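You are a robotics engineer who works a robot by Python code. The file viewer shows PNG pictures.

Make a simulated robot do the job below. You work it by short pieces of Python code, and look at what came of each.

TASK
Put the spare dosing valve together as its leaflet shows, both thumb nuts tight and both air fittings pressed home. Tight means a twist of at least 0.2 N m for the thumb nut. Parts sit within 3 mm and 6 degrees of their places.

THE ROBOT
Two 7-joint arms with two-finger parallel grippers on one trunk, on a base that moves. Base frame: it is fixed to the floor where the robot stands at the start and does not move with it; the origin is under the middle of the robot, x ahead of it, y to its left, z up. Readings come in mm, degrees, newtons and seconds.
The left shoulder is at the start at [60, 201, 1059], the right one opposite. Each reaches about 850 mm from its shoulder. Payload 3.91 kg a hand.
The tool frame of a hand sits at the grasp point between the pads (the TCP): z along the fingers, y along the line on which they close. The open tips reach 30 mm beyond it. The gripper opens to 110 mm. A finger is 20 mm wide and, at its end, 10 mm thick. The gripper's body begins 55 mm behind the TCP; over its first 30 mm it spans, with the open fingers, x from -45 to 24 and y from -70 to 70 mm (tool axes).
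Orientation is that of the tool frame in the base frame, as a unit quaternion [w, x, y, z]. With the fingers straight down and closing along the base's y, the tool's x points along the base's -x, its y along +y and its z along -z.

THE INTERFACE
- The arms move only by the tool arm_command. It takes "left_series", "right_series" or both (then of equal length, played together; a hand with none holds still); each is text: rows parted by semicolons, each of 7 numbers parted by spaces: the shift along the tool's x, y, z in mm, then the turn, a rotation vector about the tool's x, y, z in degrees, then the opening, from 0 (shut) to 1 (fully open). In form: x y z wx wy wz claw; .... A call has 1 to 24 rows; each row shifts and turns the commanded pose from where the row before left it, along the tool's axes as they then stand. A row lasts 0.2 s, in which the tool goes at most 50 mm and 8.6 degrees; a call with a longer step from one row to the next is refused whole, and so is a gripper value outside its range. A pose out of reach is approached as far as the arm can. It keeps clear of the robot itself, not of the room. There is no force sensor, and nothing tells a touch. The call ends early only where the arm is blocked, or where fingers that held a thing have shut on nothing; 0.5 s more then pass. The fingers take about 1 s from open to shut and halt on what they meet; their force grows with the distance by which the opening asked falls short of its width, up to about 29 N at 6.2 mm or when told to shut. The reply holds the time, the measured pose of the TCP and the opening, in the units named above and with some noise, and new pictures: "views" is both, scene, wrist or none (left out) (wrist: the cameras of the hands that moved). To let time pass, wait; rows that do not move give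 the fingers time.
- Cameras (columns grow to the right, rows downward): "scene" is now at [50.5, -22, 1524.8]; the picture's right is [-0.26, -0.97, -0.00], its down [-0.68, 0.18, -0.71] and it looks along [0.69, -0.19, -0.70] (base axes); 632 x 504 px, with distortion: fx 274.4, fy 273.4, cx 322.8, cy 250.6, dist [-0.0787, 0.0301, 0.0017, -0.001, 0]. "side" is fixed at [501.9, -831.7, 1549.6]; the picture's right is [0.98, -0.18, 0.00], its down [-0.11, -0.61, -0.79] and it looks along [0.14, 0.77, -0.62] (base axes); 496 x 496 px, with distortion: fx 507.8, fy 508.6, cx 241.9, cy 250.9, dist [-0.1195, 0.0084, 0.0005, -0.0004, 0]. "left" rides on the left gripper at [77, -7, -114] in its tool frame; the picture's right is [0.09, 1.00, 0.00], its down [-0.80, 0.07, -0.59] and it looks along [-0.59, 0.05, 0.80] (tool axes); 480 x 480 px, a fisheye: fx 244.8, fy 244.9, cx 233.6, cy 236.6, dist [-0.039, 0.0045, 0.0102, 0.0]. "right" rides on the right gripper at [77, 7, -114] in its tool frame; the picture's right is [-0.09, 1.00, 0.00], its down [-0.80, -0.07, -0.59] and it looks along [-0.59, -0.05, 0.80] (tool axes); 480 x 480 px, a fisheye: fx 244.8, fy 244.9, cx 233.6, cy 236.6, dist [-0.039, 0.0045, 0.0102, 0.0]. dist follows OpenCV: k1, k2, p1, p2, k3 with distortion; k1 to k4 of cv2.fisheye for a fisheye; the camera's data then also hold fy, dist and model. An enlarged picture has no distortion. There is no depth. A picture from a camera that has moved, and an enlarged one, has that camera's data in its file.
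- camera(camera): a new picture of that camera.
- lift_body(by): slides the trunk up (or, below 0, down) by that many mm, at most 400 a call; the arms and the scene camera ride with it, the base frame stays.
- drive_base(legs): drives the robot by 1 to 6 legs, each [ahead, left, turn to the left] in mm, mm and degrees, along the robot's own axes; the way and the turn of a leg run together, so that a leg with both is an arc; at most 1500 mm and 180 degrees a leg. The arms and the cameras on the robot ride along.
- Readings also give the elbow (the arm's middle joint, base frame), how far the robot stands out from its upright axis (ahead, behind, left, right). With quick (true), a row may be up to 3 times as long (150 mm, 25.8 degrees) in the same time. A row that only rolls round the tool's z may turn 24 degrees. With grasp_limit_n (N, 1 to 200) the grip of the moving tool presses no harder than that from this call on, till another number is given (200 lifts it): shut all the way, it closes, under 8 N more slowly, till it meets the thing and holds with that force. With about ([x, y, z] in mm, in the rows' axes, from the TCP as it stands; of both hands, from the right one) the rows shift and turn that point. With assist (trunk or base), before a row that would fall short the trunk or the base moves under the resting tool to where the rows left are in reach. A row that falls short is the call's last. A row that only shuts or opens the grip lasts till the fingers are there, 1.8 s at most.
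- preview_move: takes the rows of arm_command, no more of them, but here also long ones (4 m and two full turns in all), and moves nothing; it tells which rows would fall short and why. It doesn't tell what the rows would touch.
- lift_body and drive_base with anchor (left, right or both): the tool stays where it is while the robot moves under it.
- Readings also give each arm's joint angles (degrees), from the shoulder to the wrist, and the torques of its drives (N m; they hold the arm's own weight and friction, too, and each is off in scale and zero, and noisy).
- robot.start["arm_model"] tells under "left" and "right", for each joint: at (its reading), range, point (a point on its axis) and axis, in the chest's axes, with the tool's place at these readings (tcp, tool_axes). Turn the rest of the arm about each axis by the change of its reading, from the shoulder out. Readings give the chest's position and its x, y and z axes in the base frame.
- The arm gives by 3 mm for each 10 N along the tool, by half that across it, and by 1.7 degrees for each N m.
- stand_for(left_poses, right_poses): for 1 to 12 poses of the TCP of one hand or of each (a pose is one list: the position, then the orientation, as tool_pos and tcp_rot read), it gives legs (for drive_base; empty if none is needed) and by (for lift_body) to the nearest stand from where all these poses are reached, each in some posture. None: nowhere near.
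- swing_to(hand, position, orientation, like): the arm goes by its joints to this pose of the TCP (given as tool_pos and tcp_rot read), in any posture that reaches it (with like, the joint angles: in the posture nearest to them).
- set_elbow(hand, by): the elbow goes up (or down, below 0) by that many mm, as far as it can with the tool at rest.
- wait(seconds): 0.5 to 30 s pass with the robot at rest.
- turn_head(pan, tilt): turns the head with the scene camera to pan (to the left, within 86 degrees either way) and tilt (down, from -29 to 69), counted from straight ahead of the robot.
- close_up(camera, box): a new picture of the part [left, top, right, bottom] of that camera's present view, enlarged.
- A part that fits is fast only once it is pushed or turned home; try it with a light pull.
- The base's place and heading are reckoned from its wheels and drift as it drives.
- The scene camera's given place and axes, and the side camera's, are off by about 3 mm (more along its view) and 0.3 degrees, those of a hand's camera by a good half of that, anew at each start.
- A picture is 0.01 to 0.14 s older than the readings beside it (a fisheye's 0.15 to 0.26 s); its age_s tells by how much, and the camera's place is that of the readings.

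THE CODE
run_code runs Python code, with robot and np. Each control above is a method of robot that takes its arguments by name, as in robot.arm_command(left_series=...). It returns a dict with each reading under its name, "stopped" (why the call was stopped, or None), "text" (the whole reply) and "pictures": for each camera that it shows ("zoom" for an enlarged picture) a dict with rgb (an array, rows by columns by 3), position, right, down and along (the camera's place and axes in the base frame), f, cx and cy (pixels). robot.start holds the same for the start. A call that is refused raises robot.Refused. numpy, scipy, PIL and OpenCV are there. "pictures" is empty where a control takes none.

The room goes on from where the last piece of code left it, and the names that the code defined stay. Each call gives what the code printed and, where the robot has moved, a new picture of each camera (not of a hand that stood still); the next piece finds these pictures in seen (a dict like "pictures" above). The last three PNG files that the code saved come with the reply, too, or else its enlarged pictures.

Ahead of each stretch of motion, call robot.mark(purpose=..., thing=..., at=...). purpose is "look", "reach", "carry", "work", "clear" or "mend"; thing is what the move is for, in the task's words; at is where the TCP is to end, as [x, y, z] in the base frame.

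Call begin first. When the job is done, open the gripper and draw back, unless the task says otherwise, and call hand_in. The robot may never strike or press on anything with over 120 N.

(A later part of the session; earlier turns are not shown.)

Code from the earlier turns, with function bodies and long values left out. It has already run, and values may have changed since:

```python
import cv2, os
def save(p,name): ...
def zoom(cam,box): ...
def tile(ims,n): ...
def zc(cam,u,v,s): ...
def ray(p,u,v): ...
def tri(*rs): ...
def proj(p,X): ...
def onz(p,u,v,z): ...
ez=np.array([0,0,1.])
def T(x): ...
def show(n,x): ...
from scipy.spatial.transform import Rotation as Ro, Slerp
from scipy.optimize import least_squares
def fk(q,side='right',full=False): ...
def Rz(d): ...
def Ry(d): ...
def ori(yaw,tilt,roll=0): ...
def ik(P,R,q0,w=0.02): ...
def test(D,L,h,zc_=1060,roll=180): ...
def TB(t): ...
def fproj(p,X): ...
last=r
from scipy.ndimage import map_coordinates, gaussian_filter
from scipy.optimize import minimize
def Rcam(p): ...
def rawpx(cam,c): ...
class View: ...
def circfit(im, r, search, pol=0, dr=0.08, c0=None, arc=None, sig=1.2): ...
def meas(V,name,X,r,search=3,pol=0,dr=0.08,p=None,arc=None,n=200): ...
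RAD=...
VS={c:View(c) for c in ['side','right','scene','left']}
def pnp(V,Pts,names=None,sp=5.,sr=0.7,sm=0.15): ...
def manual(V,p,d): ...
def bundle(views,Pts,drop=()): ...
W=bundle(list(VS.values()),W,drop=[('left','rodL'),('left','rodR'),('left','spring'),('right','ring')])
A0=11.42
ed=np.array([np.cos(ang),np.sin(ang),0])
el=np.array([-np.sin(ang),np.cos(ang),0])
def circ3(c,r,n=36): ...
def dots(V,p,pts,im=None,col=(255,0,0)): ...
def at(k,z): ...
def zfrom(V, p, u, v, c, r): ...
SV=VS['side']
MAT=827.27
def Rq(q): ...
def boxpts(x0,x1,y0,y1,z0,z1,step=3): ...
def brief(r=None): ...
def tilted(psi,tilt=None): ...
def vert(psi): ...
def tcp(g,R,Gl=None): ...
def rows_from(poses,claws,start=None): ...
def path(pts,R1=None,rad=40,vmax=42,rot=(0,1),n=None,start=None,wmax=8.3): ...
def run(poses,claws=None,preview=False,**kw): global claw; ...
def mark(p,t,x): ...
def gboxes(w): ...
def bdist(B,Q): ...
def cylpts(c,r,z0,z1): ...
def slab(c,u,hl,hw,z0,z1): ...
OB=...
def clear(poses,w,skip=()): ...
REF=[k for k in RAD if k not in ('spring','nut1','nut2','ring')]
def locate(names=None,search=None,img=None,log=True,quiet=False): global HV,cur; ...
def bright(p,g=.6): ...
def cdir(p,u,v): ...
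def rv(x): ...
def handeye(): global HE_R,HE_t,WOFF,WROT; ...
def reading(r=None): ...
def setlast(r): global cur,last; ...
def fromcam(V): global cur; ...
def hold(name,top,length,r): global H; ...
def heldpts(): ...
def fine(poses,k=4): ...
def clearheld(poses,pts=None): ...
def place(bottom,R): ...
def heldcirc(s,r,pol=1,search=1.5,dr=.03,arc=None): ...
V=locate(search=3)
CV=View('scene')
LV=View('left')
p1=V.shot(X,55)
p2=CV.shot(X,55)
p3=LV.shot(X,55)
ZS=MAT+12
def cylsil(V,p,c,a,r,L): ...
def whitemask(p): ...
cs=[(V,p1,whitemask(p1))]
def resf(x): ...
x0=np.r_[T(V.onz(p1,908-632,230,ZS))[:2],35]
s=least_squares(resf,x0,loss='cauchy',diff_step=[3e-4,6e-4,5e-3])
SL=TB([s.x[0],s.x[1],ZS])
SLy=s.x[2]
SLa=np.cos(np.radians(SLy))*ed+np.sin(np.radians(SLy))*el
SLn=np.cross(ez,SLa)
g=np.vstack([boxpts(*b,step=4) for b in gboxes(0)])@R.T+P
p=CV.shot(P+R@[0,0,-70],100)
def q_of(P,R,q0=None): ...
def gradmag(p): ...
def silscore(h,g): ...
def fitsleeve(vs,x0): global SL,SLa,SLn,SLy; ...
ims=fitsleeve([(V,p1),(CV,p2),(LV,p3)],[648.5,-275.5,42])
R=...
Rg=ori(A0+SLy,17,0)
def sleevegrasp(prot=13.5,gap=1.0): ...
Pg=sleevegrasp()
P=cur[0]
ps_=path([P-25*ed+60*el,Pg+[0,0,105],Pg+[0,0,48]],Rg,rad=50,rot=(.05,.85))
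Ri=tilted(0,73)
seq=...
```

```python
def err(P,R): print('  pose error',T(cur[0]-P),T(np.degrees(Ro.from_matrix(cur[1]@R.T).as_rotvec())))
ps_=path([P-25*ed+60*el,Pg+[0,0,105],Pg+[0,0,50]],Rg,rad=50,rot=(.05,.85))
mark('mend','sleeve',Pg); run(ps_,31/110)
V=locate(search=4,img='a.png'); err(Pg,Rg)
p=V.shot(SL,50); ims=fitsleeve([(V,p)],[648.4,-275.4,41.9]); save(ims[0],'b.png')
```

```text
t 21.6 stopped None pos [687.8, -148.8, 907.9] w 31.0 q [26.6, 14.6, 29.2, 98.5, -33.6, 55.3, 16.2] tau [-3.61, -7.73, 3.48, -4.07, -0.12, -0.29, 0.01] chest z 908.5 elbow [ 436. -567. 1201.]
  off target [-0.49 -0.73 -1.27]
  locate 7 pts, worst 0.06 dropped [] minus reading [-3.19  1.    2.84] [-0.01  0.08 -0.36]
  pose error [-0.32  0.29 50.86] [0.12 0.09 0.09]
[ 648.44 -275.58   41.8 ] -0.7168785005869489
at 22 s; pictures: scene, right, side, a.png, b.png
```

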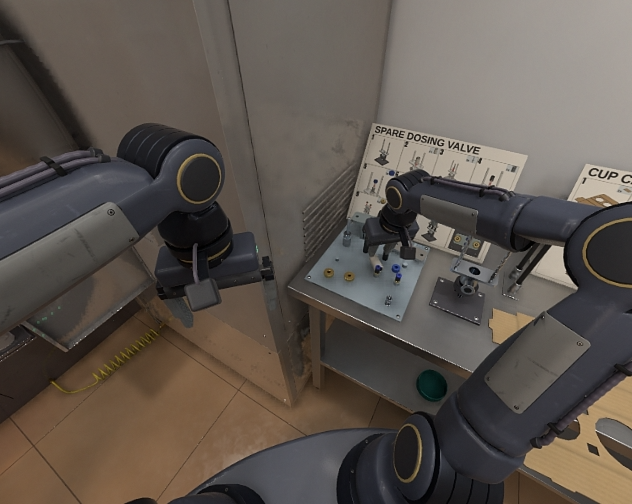

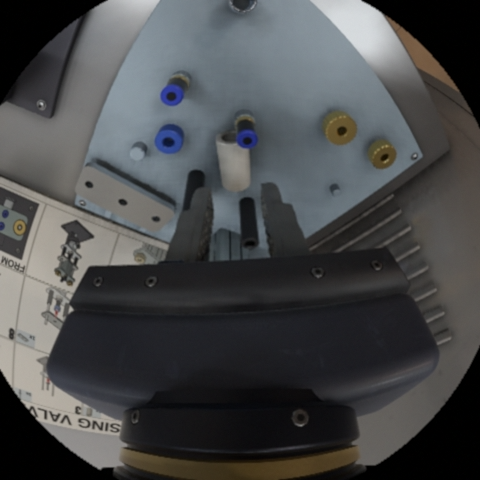

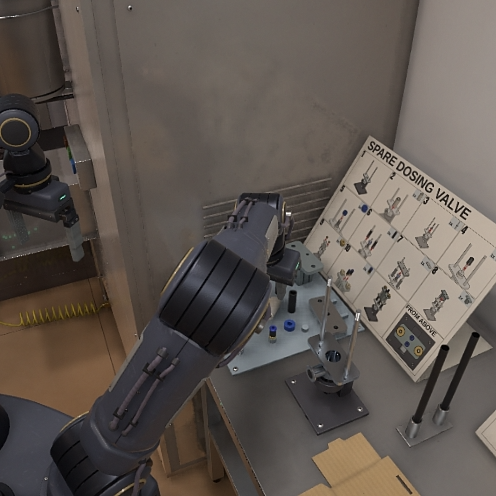

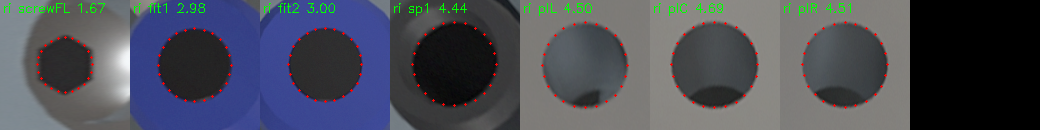

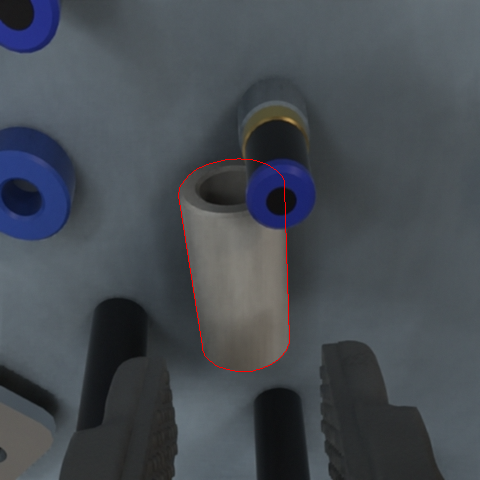

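```python
Pg=sleevegrasp()
ps_=path([Pg],Rg,vmax=14); clear(fine(ps_),31)
run(ps_)
V=locate(names=REF+['ring','nut1','nut2'],search=3,img='a.png'); err(Pg,Rg)
print('sleeve centre in tool',(SL-cur[0])@cur[1])
CV=View('scene'); CV.o=CV.o0+(VS['scene'].o-VS['scene'].o0); CV.R=CV.R0@VS['scene'].R0.T@VS['scene'].R
save(tile([bright(V.shot(SL,40)),bright(CV.shot(SL,35)),bright(LV.shot(SL,35))],3),'b.png')
```

```text
clearance {'mat': 1.0, 'fit1': 5.5, 'sp2': 7.0, 'ring': 12.7, 'nut2': 38.7, 'fit2': 39.4}
t 23.1 stopped None pos [689.4, -147.0, 857.0] w 31.0 q [26.6, 18.5, 26.2, 103.0, -38.0, 47.2, 19.5] tau [-3.51, -8.1, 3.2, -3.18, -0.19, -0.35, 0.06] chest z 908.5 elbow [ 455. -561. 1194.]
  off target [ 1.35  0.87 -2.17]
  locate 7 pts, worst 0.08 dropped ['screwFL'] minus reading [-4.17 -1.    4.97] [-0.04  0.07 -0.04]
  pose error [ 0.62 -0.12  2.08] [0.   0.07 0.24]
sleeve centre in tool [-1.47  0.43 24.18]
at 23 s; pictures: scene, right, side, a.png, b.png
```

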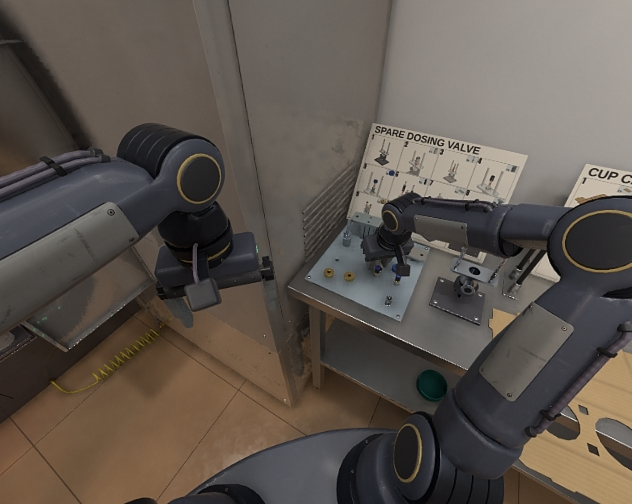

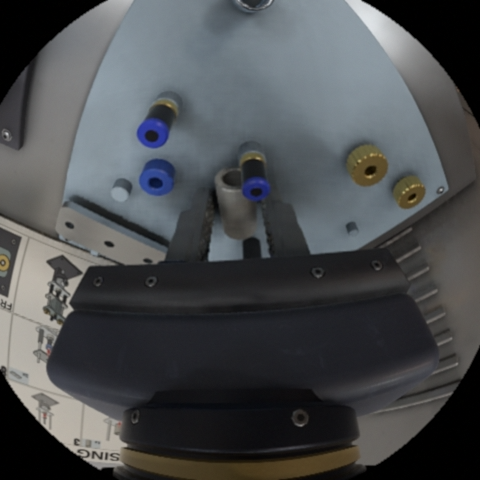

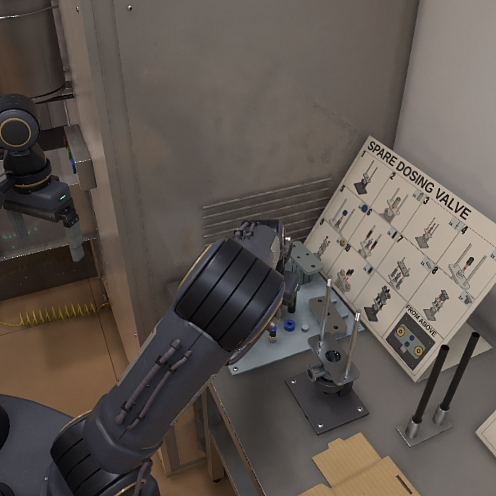

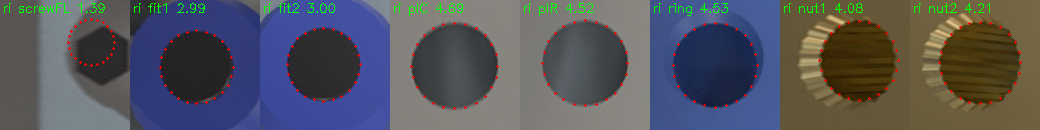

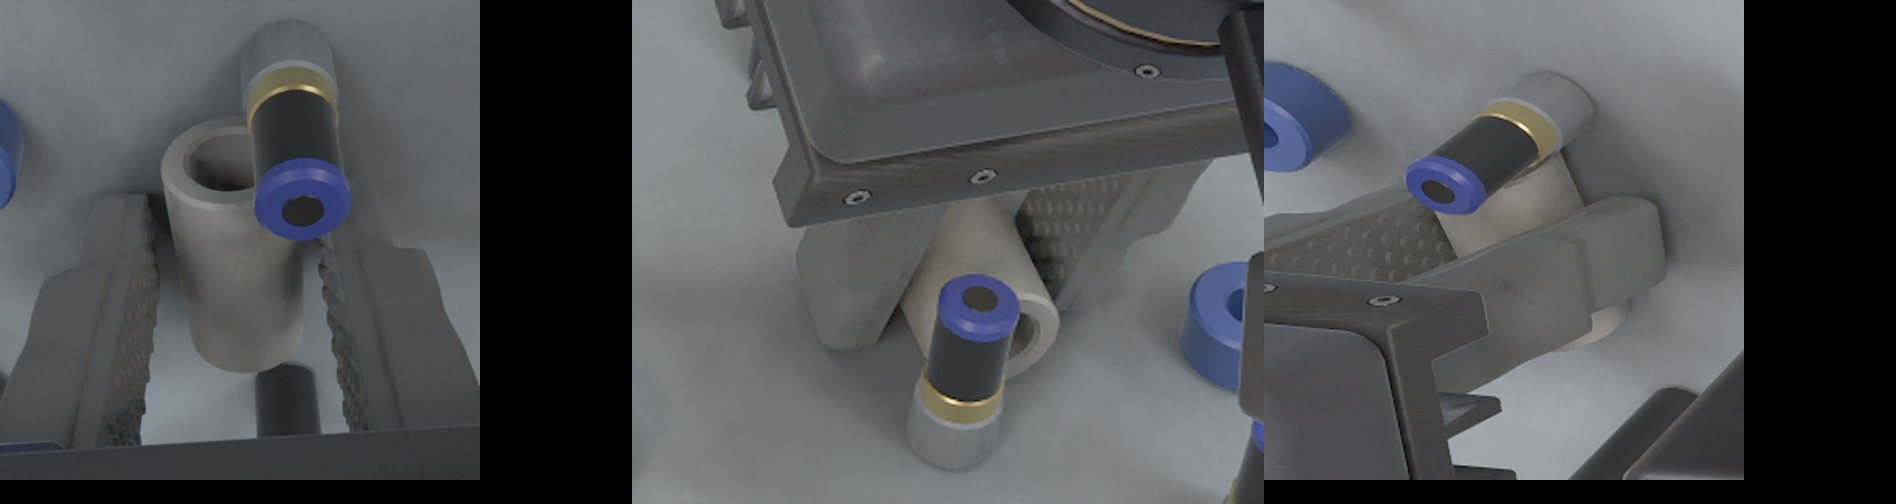

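```python
def locate_other(c,ks,search=2.5):
    V=View(c); V.o=V.o0+(VS[c].o-VS[c].o0); V.R=V.R0@VS[c].R0.T@VS[c].R; V.o0,V.R0=V.o.copy(),V.R.copy()
    pics={k:V.shot(W[k],(RAD[k][0]+6)*1.2) for k in ks}
    for sr in (search,.8):
        for k in ks: meas(V,k,W[k],RAD[k][0],search=sr,pol=RAD[k][1],dr=.025,p=pics[k],n=130)
        x,e=pnp(V,W,sp=1.5,sr=.2,sm=.05)
    print(c,x,e); return V
LV=locate_other('left',['screwFR','fit1','fit2','ring','bsFL','bsFR','bore'],3.5)
CV=locate_other('scene',['screwFL','screwFR','fit1','bsFL','bsFR','bore','needle'],3.5)
P,R=cur; g=np.vstack([boxpts(*b,step=2.5) for b in gboxes(31)[[0,3,6]]])@R.T+P
ims=[]
for Vv in (LV,CV):
    p=Vv.shot(P+R@[0,20,20],22); ims.append(dots(Vv,p,g,im=bright(p)))
    p=Vv.shot(P+R@[0,10,-50],70); ims.append(dots(Vv,p,g,im=bright(p)))
save(tile(ims,2),'a.png')
```

```text
left [-3.92  9.49  2.78 -0.11 -0.06 -1.32] {'screwFR': 1.59, 'fit1': 0.92, 'fit2': 0.15, 'ring': 0.83, 'bsFL': 2.01, 'bsFR': 0.24, 'bore': 0.38}
scene [ 0.07 -0.28 -0.05  0.02  0.01  0.02] {'screwFL': 0.01, 'screwFR': 0.02, 'fit1': 0.04, 'bsFL': 0.03, 'bsFR': 0.02, 'bore': 0.02, 'needle': 0.0}
at 23 s; pictures: a.png
```

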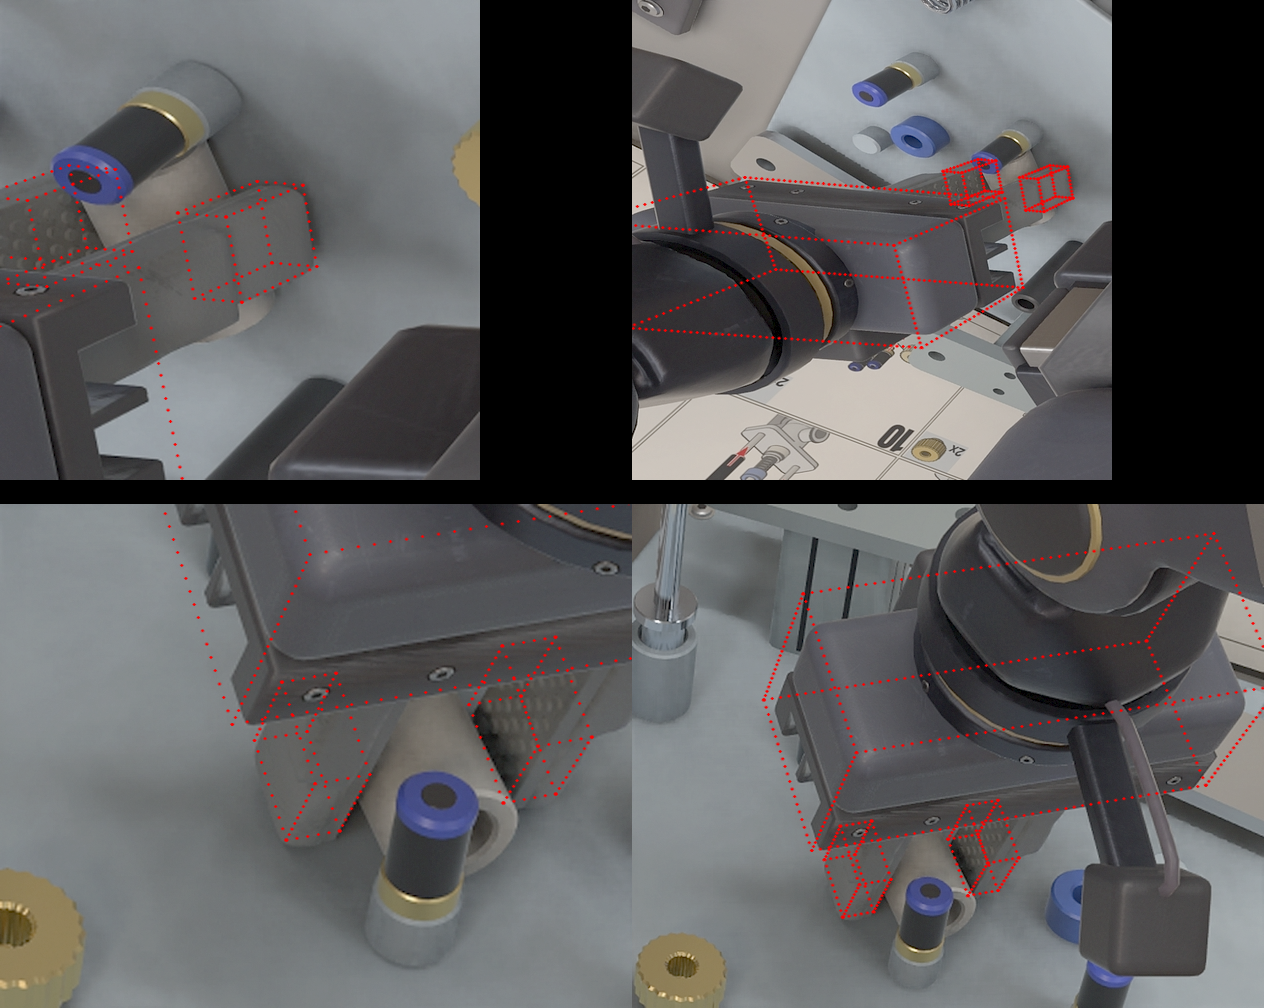

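```python
run([(Pg-[0,0,.3],Rg)])
V=locate(names=['fit1','fit2','plC','plR','ring','nut1','nut2'],search=3); err(Pg,Rg)
run([cur],0.0,grasp_limit_n=12)
V=locate(names=['fit1','fit2','plC','plR','ring','nut1','nut2'],search=3,log=False); err(Pg,Rg)
p=V.shot(SL,40); ims=fitsleeve([(V,p)],[648.4,-275.5,41.9]); print('sleeve centre in tool',(SL-cur[0])@cur[1],SLa@cur[1])
BOX=[190,150,290,250]; ref0=zoom('right',BOX)
save(tile([bright(ims[0]),bright(ref0)],2),'b.png')
```

```text
t 23.8 stopped None pos [689.0, -147.3, 857.0] w 30.7 q [26.4, 18.3, 26.0, 103.5, -38.5, 46.6, 20.3] tau [-3.26, -6.07, 2.72, -1.37, 0.1, 0.33, -0.03] chest z 908.6 elbow [ 454. -560. 1196.]
  off target [ 0.9   0.66 -1.87]
  locate 7 pts, worst 0.09 dropped [] minus reading [-3.98 -0.82  2.09] [-0.22  0.05  0.01]
  pose error [ 0.36 -0.15 -0.79] [ 0.   -0.35 -0.19]
t 24.7 stopped None pos [687.3, -147.3, 856.1] w 23.2 q [26.1, 18.4, 25.9, 103.4, -38.7, 46.8, 20.7] tau [-2.25, -6.31, 1.48, -2.17, -0.25, 0.1, -0.03] chest z 908.5 elbow [ 450. -558. 1196.]
  off target [-1.13  1.15 -2.28]
  locate 7 pts, worst 0.05 dropped [] minus reading [-3.38 -0.21  2.93] [ 0.1   0.13 -0.03]
  pose error [-0.7   0.8  -0.85] [ 0.21 -0.29 -0.25]
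[ 647.49 -275.     42.01] -0.5949621356799769
sleeve centre in tool [-2.22  0.04 21.4 ] [-0.95  0.01  0.3 ]
at 25 s; pictures: scene, right, side, b.png
```

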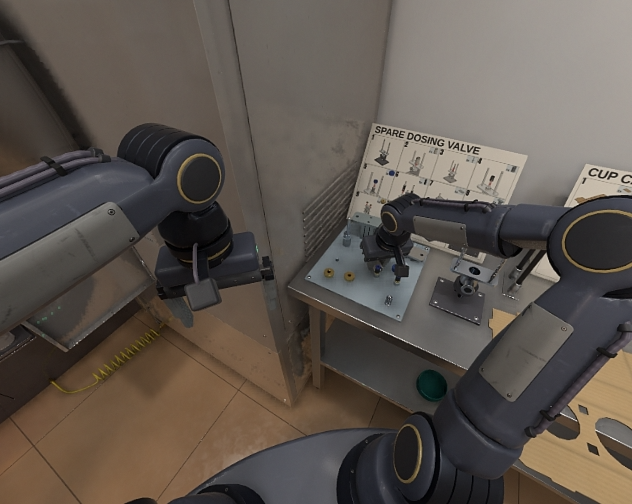

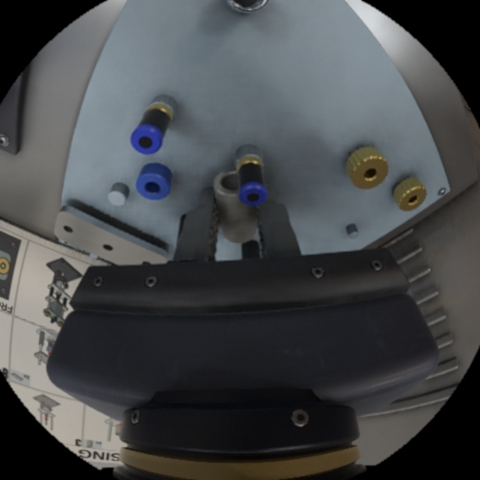

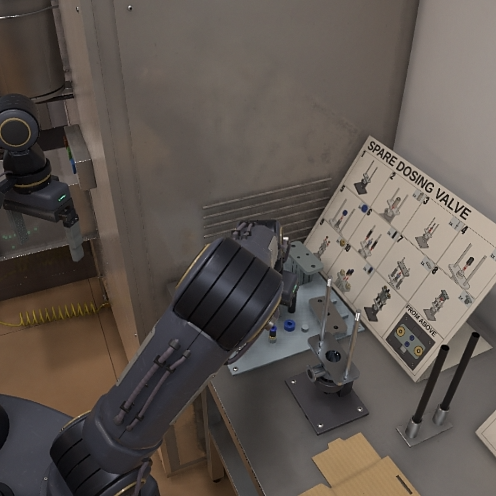

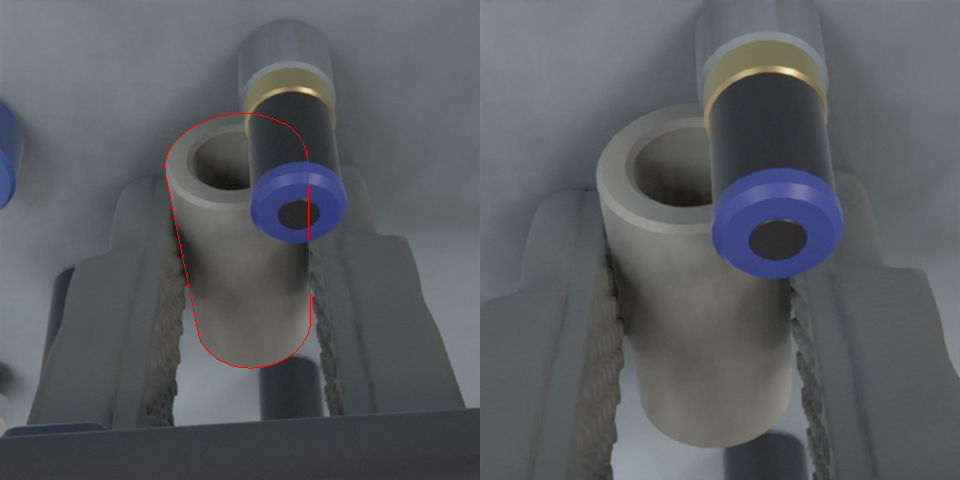

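```python
P,R=cur; H=dict(name='sleeve',top=(SL-23*SLa-P)@R,ax=-SLa@R,L=46,r=12)
N1=['fit1','fit2','plC','plR','ring','nut1','nut2']
mark('mend','sleeve',P+[0,0,120])
run(path([P+[0,0,22]+1.5*SLa],vmax=10))
V=locate(names=N1,search=3,log=False); err(Pg,Rg); ref1=zoom('right',BOX)
setlast(robot.wait(seconds=0.5)); brief()
V=locate(names=N1,search=3); err(Pg,Rg)
setlast(robot.wait(seconds=1)); brief()
V=locate(names=N1,search=3); err(Pg,Rg); ref2=zoom('right',BOX)
save(tile([bright(ref0),bright(ref1),bright(ref2),np.clip(128+4*(ref2['rgb'].astype(int)-ref1['rgb']),0,255).astype(np.uint8)],2),'b.png')
```

```text
t 26.2 stopped None pos [689.8, -147.4, 877.6] w 23.2 q [25.8, 16.9, 26.6, 101.5, -36.7, 50.2, 19.0] tau [-3.82, -7.81, 3.63, -4.02, -0.11, -0.22, 0.02] chest z 908.5 elbow [ 443. -560. 1196.]
  off target [ 1.29 -1.41 -2.72]
  locate 7 pts, worst 0.06 dropped [] minus reading [-3.94  0.24  0.81] [ 0.05 -0.01 -0.16]
  pose error [ 1.17  0.65 18.53] [-0.11 -0.39 -0.29]
t 26.7 stopped None pos [690.0, -147.5, 877.9] w 23.2 q [25.8, 16.9, 26.6, 101.4, -36.7, 50.2, 19.0] tau [-3.89, -8.05, 3.66, -3.84, -0.18, -0.32, 0.04] chest z 908.5 elbow [ 443. -560. 1196.]
  locate 7 pts, worst 0.06 dropped [] minus reading [-4.33  0.13  1.22] [ 0.01  0.01 -0.15]
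  pose error [ 0.95  0.4  19.24] [-0.14 -0.37 -0.28]
t 27.7 stopped None pos [690.0, -147.5, 877.8] w 23.2 q [25.8, 16.9, 26.6, 101.4, -36.7, 50.2, 19.0] tau [-3.88, -8.03, 3.66, -3.89, -0.17, -0.3, 0.05] chest z 908.5 elbow [ 443. -560. 1196.]
  locate 7 pts, worst 0.06 dropped [] minus reading [-4.36  0.1   1.22] [ 0.01  0.02 -0.14]
  pose error [ 0.92  0.37 19.14] [-0.15 -0.36 -0.28]
at 28 s; pictures: scene, right, side, b.png
```

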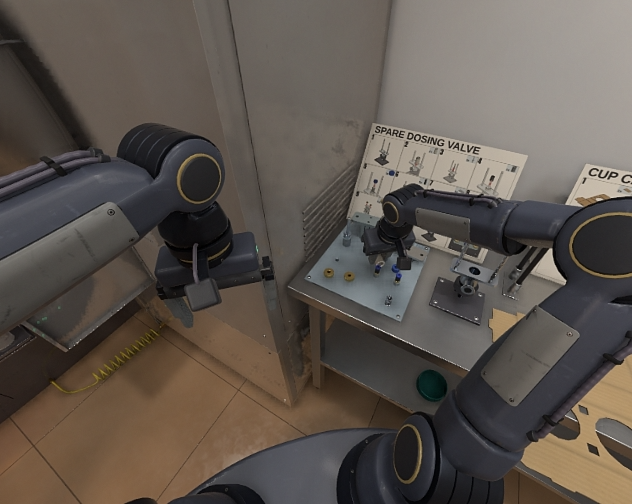

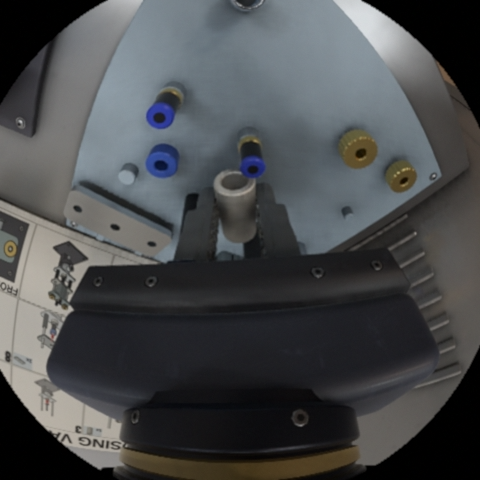

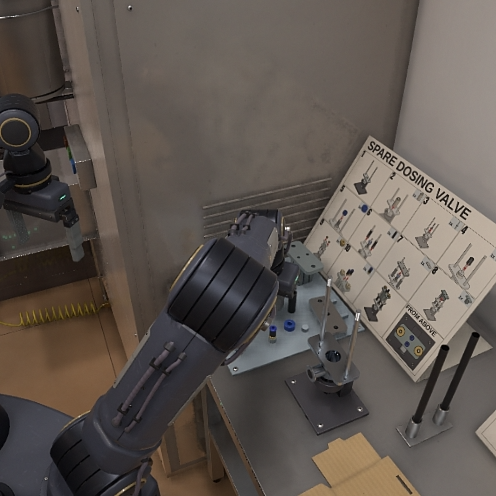

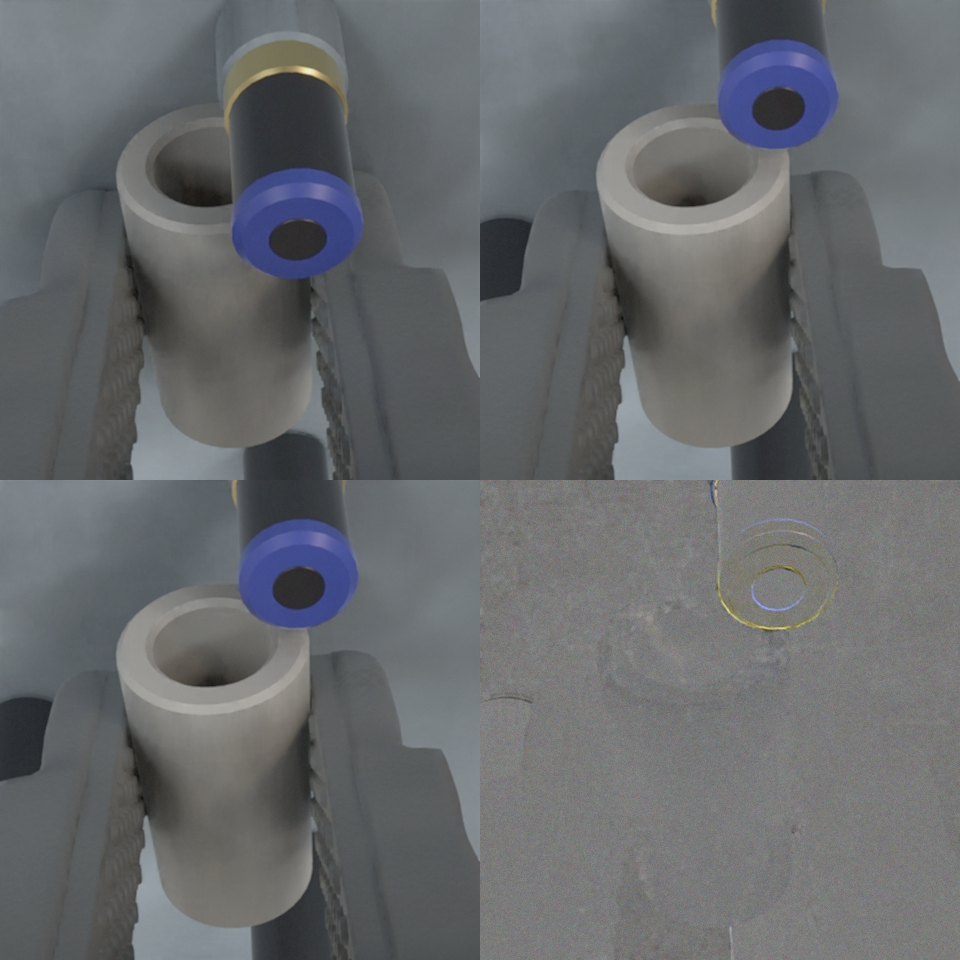

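```python
def upright(Rn):
    a=Rn@H['ax']; w=np.cross(a,ez); s=np.linalg.norm(w)
    return Ro.from_rotvec(w/max(s,1e-9)*np.arctan2(s,a@ez)).as_matrix()@Rn
def settle(**kw):
    setlast(robot.wait(seconds=0.5)); return locate(**kw)
Rv=upright(tilted(0,73)); Pv=place(at('bore',932.17+6),Rv); P=cur[0]
ps_=path([P+[0,0,95],Pv-60*ed+45*el+[0,0,30],Pv-30*ed+[0,0,10]],Rv,rad=45,rot=(.14,.85))
clear(fine(ps_),24); clearheld(ps_); run(ps_,preview=True)
q=last['right_joint angles']
for P_,R_ in ps_[::2]:
    q,e=q_of(P_,R_,q); print(q,e,T(P_).round())
```

```text
clearance {'sp2': 8.4, 'fit1': 12.0, 'rodL': 20.1, 'rodR': 20.3, 'ring': 22.0, 'mat': 23.5}
  load clearance {'fit1': 2.7, 'sp2': 14.9, 'flange': 16.0, 'port': 23.2, 'sp1': 28.2}
23 every row is in reach
[ 11.  14.  10. 100. -29.  50.  14.] 0.0 [ 643. -281.  893.]
[  7.  13.  10.  95. -31.  61.   9.] 0.0 [ 643. -281.  935.]
[  2.  14.  10.  92. -39.  70.   2.] 0.0 [ 640. -287.  958.]
[ -1.  12.  10.  93. -46.  76.  -7.] 0.0 [ 633. -303.  974.]
[ -4.  10.  10.  99. -54.  78. -15.] 0.0 [ 624. -324.  981.]
[ -6.   6.  10. 106. -62.  79. -22.] 0.0 [ 614. -345.  984.]
[ -8.   2.  10. 114. -69.  79. -30.] 0.0 [ 605. -367.  987.]
[ -9.  -3.  10. 123. -77.  78. -38.] 0.0 [ 595. -389.  990.]
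[ -9.  -9.  10. 132. -85.  75. -48.] 0.0 [ 585. -410.  994.]
[ -6. -17.  10. 140. -93.  69. -59.] 0.0 [ 578. -433.  996.]
[   6.  -28.   10.  146. -105.   52.  -69.] 0.0 [ 577. -459.  994.]
[  28.  -31.   10.  147. -125.   34.  -56.] 0.0 [ 598. -495.  980.]
at 28 s; pictures: scene, side
```

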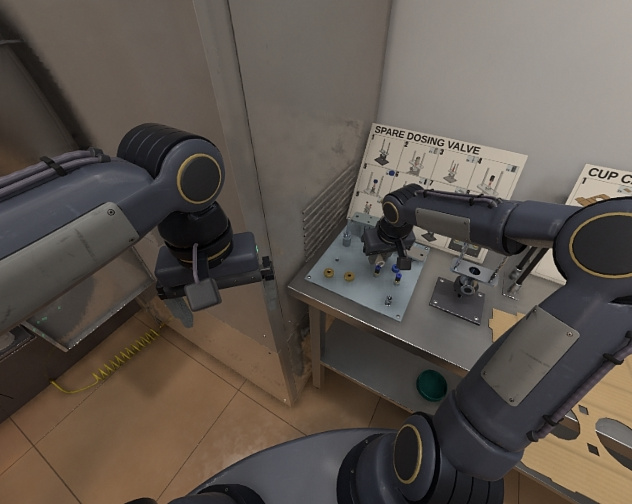

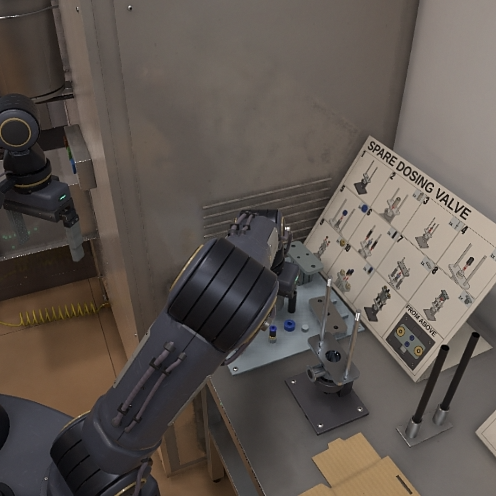

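```python
ps_=path([P+[0,0,95]+3*SLa,Pv-58*ed+45*el+[0,0,30],Pv-26*ed+[0,0,8]],Rv,rad=45,rot=(.14,.85))
mark('carry','sleeve',Pv-[0,0,17]); run(ps_)
V=settle(search=4,img='a.png'); err(*ps_[-1]); ref3=zoom('right',BOX)
def ends(): 
    P,R=cur; return heldpts()[[*range(16),*range(112,128)]]@R.T+P
p=V.shot(W['bore']+[0,0,25]-15*ed,50); ps=SV.shot(W['bore']+[0,0,25]-15*ed,50)
save(tile([dots(V,p,ends(),im=bright(p)),dots(SV,ps,ends()),bright(ref2),bright(ref3)],2),'b.png')
```

```text
t 32.6 stopped None pos [689.7, -365.3, 976.1] w 23.2 q [17.9, -28.7, 1.7, 146.8, -125.0, 37.7, -59.5] tau [-0.51, 0.5, 1.92, -4.39, -0.58, 0.5, 0.03] chest z 908.6 elbow [ 205. -661. 1206.]
  off target [-1.86 -0.   -0.88]
  locate 12 pts, worst 0.13 dropped ['bore'] minus reading [-2.76 -0.27  1.03] [ 0.07  0.13 -0.08]
  pose error [-0.86 -0.22 -0.34] [0.17 0.23 0.1 ]
at 33 s; pictures: scene, right, side, a.png, b.png
```

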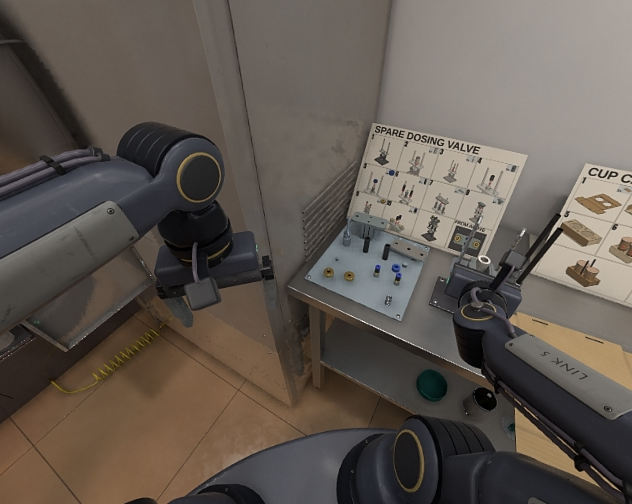

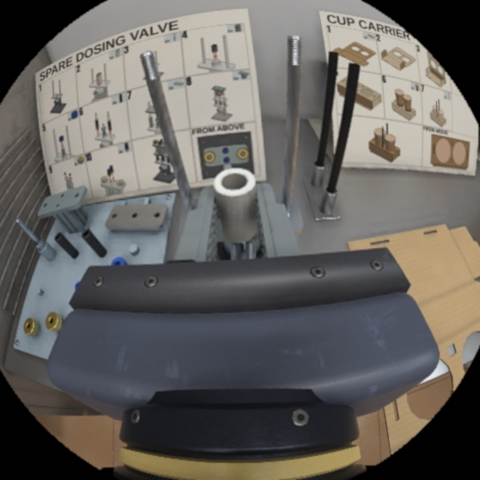

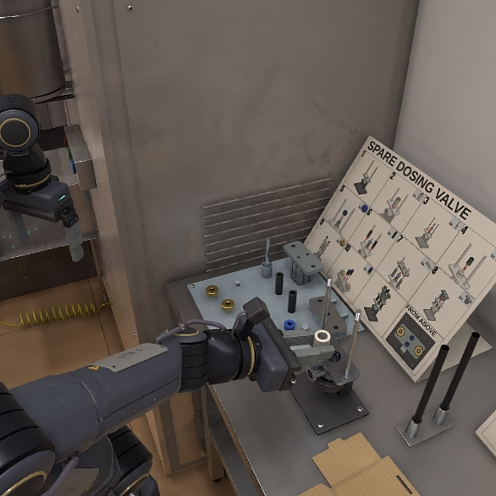

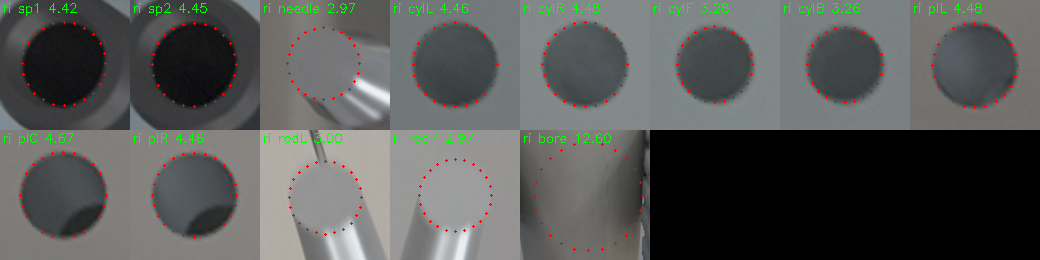

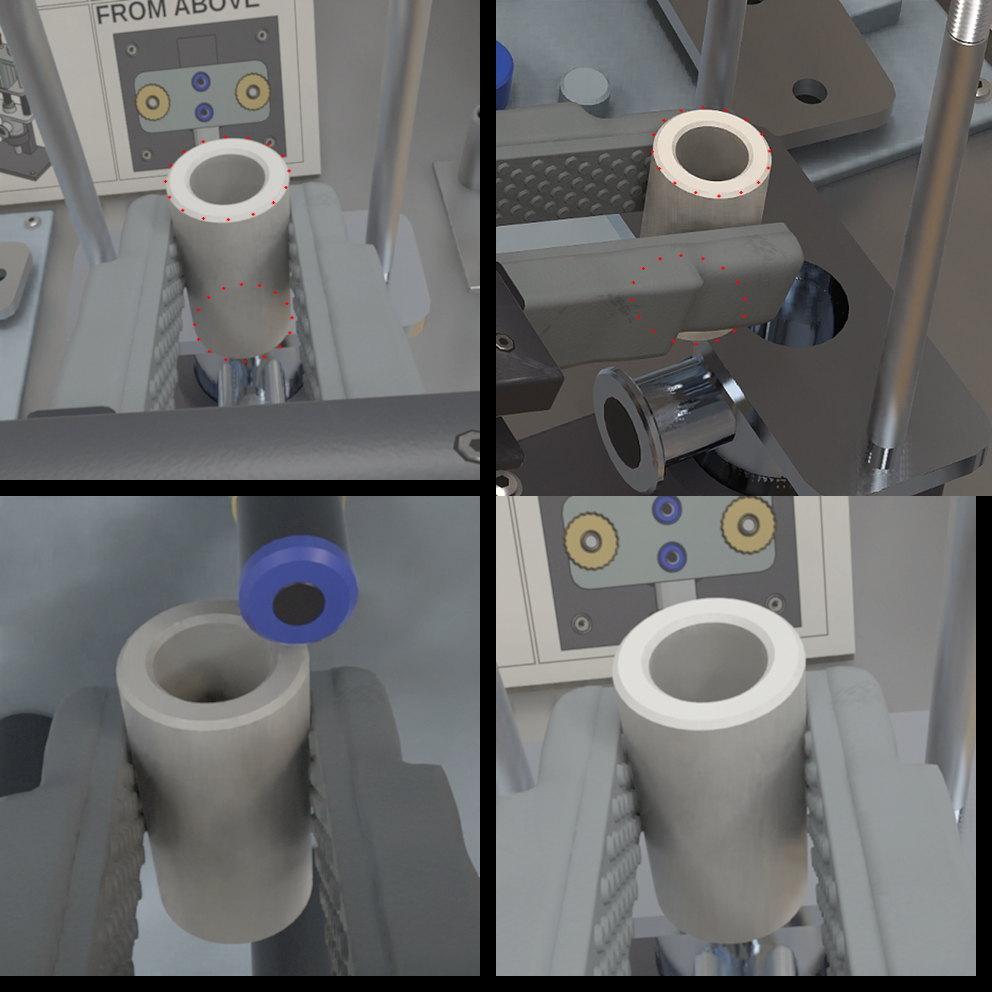

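```python
REF.remove('bore')
def heldtop(s,r,pol=1,views=None):
    P,R=cur; X=P+R@(H['top']-H['ax']*s); rs=[]; ims=[]
    for Vv in views or (HV,SV):
        Y,rr,sc,im=meas(Vv,'held',X,r,search=2,pol=pol,dr=.03); rs.append((Vv.o,Vv.obs.pop('held')@Vv.R)); ims.append(im)
    Z,e=tri(*rs); print('  held circle: stereo minus model',T(Z-X),e); return Z-X,ims
def where(tgt):
    P,R=cur; b=P+R@(H['top']-H['ax']*H['L']); a=R@H['ax']; print('  bottom minus target',T(b-tgt),'lean deg',np.degrees(T(a)[:2])); return b-tgt
d,ims=heldtop(.8,7.45); H['top']=H['top']+d@cur[1]
Pv=place(at('bore',932.17+3),Rv)
ps_=path([Pv+[0,0,7],Pv],Rv,rad=8,vmax=10); clear(fine(ps_),24)
run(ps_); V=settle(search=3); where(W['bore']); d,ims=heldtop(.8,7.45)
def look(X,h=35,fn='b.png',pts=None,extra=()):
    pts=ends() if pts is None else pts
    p=HV.shot(X,h); ps=SV.shot(X,h); save(tile([dots(HV,p,pts,im=bright(p,.75)),dots(SV,ps,pts,im=bright(ps,.8))]+list(extra),2),fn)
look(W['bore']+[0,0,18])
```

```text
held circle: stereo minus model [ 0.43 -0.01 -0.25] [0.07, 0.07]
  clearance {'rodR': 9.9, 'rodL': 9.9, 'flange': 16.1, 'port': 34.3, 'mat': 118.0, 'straws': 121.2}
t 34.7 stopped None pos [718.4, -359.0, 966.5] w 23.2 q [16.1, -21.6, -3.8, 144.3, -134.5, 39.7, -52.4] tau [-1.16, -0.45, 1.48, -4.32, -0.69, 0.5, 0.08] chest z 908.6 elbow [ 246. -652. 1214.]
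  off target [1.94 0.4  0.22]
  locate 11 pts, worst 0.15 dropped [] minus reading [-4.55 -0.24  0.85] [ 0.09  0.16 -0.14]
  bottom minus target [1.41 0.06 3.25] lean deg [0.21 0.2 ]
  held circle: stereo minus model [-0.96 -0.13  0.62] [0.11, 0.11]
at 35 s; pictures: scene, right, side, b.png
```

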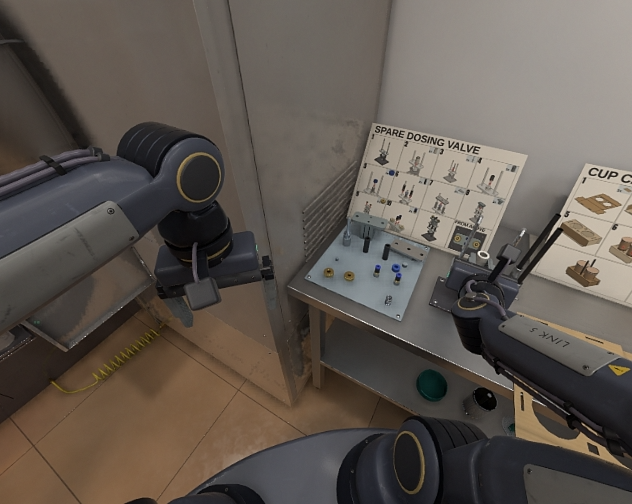

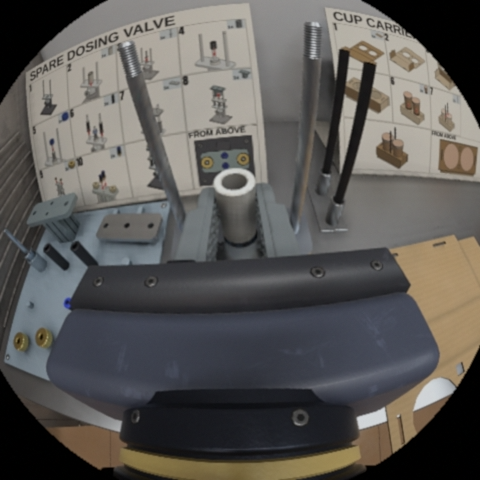

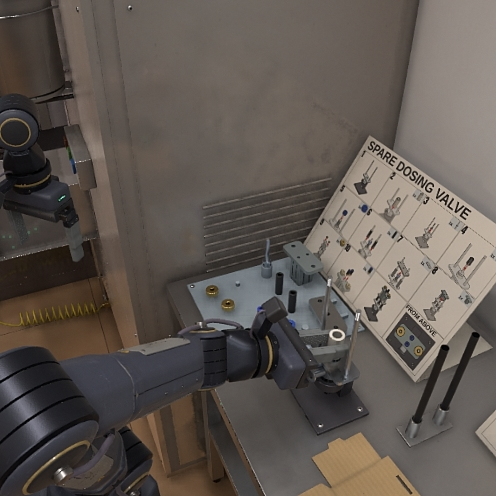

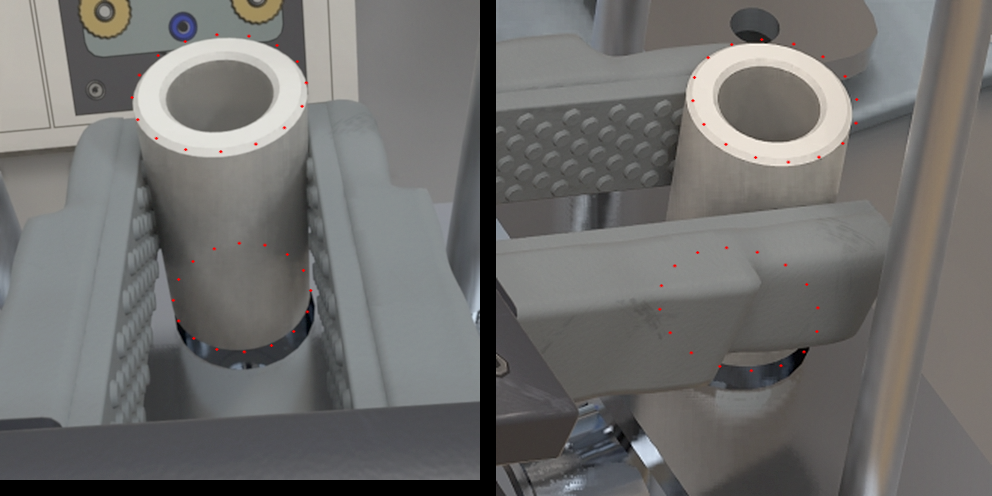

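```python
P,R=cur
run(path([P-0.45*ed+0.05*el-[0,0,15]],R,vmax=5))
V=settle(search=3); where(W['bore']); d,ims=heldtop(.8,7.45); look(W['bore']+[0,0,12])
```

```text
t 36.5 stopped None pos [716.6, -358.4, 952.0] w 23.2 q [15.1, -18.8, -6.5, 145.8, -140.0, 42.3, -46.9] tau [-1.4, -0.98, 1.95, -3.79, -0.62, 0.6, 0.03] chest z 908.6 elbow [ 261. -650. 1216.]
  off target [-0.8   1.19  0.41]
  locate 10 pts, worst 0.11 dropped [] minus reading [-3.57 -1.31  0.26] [ 0.12  0.04 -0.2 ]
  bottom minus target [  0.52  -0.08 -11.7 ] lean deg [0.1  0.26]
  held circle: stereo minus model [-0.07 -0.02  0.04] [0.05, 0.05]
at 37 s; pictures: scene, right, side, b.png
```

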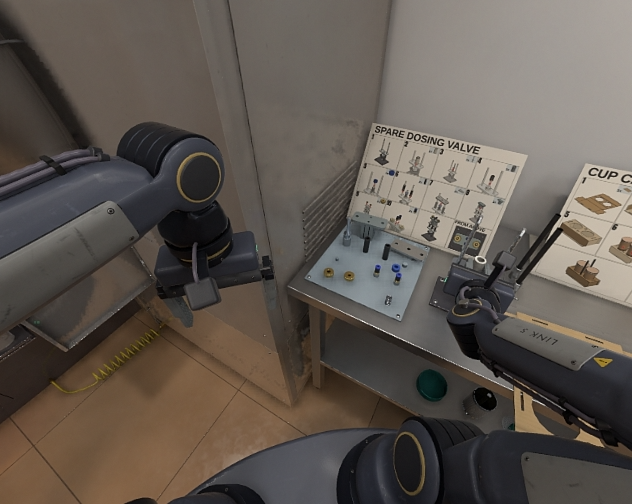

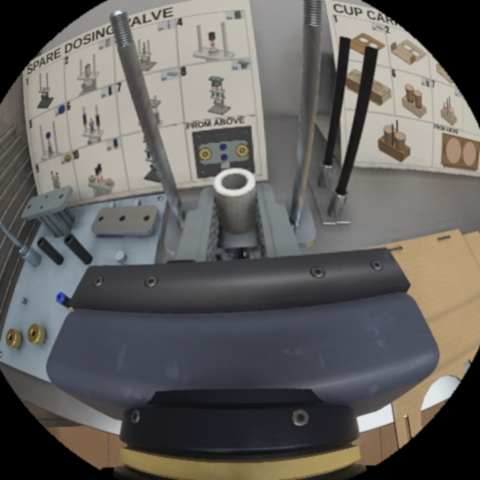

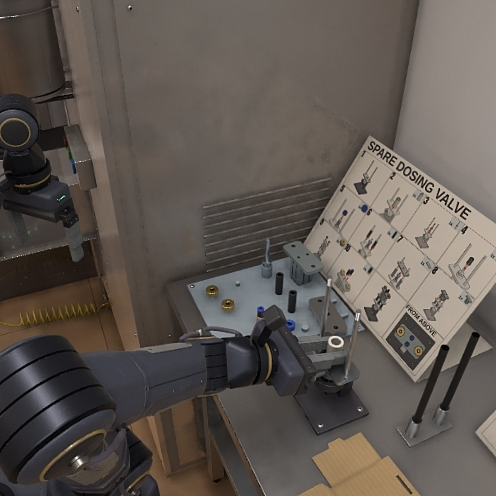

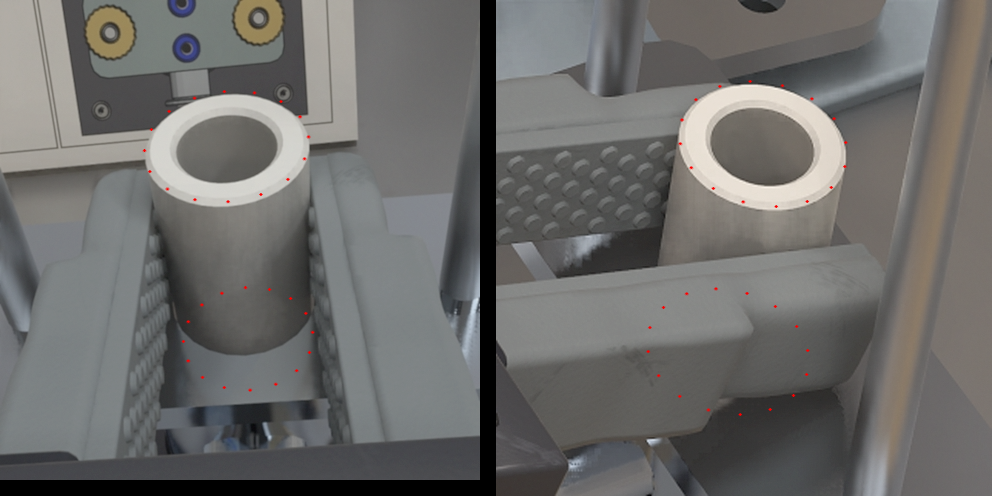

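```python
mark('clear','sleeve',cur[0]); run([cur],29/110)
V=settle(search=2)
look(W['bore']+[0,0,10],pts=circ3(at('bore',942.2),12))
```

```text
t 38.4 stopped None pos [717.6, -360.5, 949.9] w 29.3 q [14.9, -18.6, -6.7, 146.0, -140.4, 42.6, -46.4] tau [-1.07, -0.67, 1.52, -3.58, -0.58, 0.58, 0.06] chest z 908.6 elbow [ 261. -651. 1222.]
  off target [ 0.25 -0.95 -1.71]
  locate 10 pts, worst 0.12 dropped [] minus reading [-4.12  1.27  1.62] [ 0.04  0.11 -0.24]
at 39 s; pictures: scene, right, side, b.png
```

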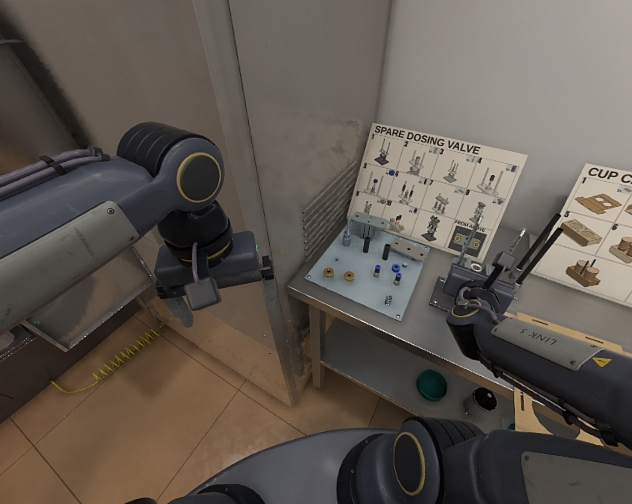

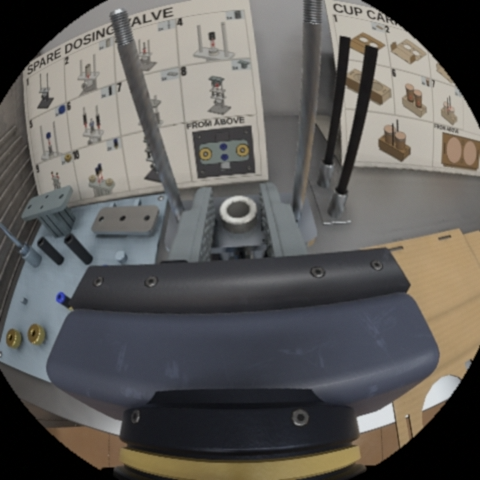

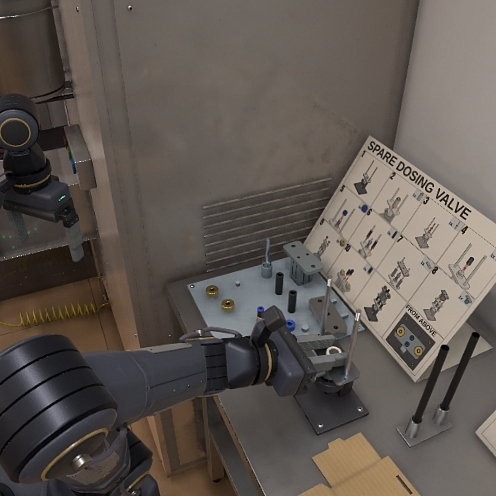

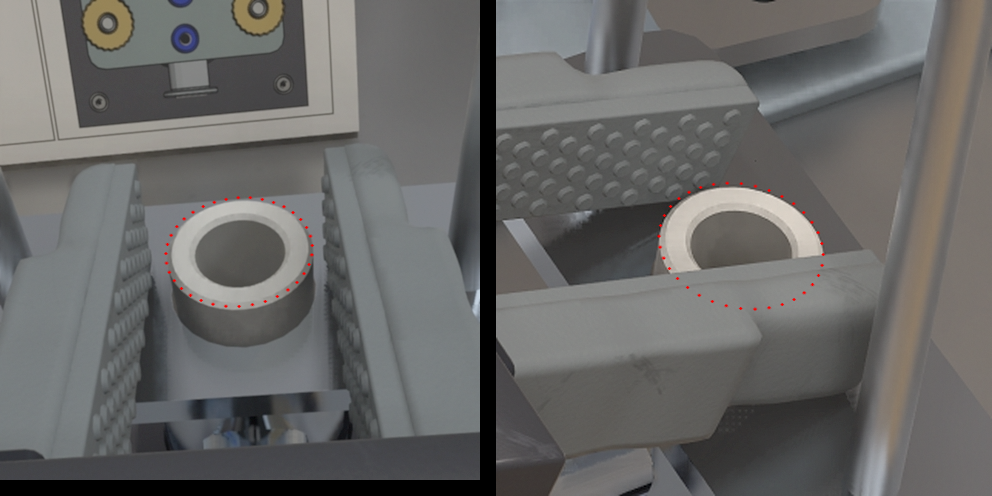

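```python
OB['stack']=cylpts('bore',12,932,942.2)
G=np.array([0,0,12.]); Rg=tilted(22); Pg=tcp(at('needle',903),Rg); P,R=cur
back=-(np.cos(np.radians(22))*ed+np.sin(np.radians(22))*el)
ps_=path([P-42*ed+[0,0,40],P-48*ed+110*el+[0,0,55],Pg+40*back+[0,0,45],Pg+6*back+[0,0,6]],Rg,rad=35,rot=(.08,.75))
clear(fine(ps_),29); run(ps_,preview=True)
```

```text
clearance {'stack': 2.1, 'flange': 3.4, 'rodL': 8.9, 'rodR': 9.9, 'needle': 9.9, 'wall': 20.6}
12 every row is in reach
at 39 s; pictures: scene, side
```

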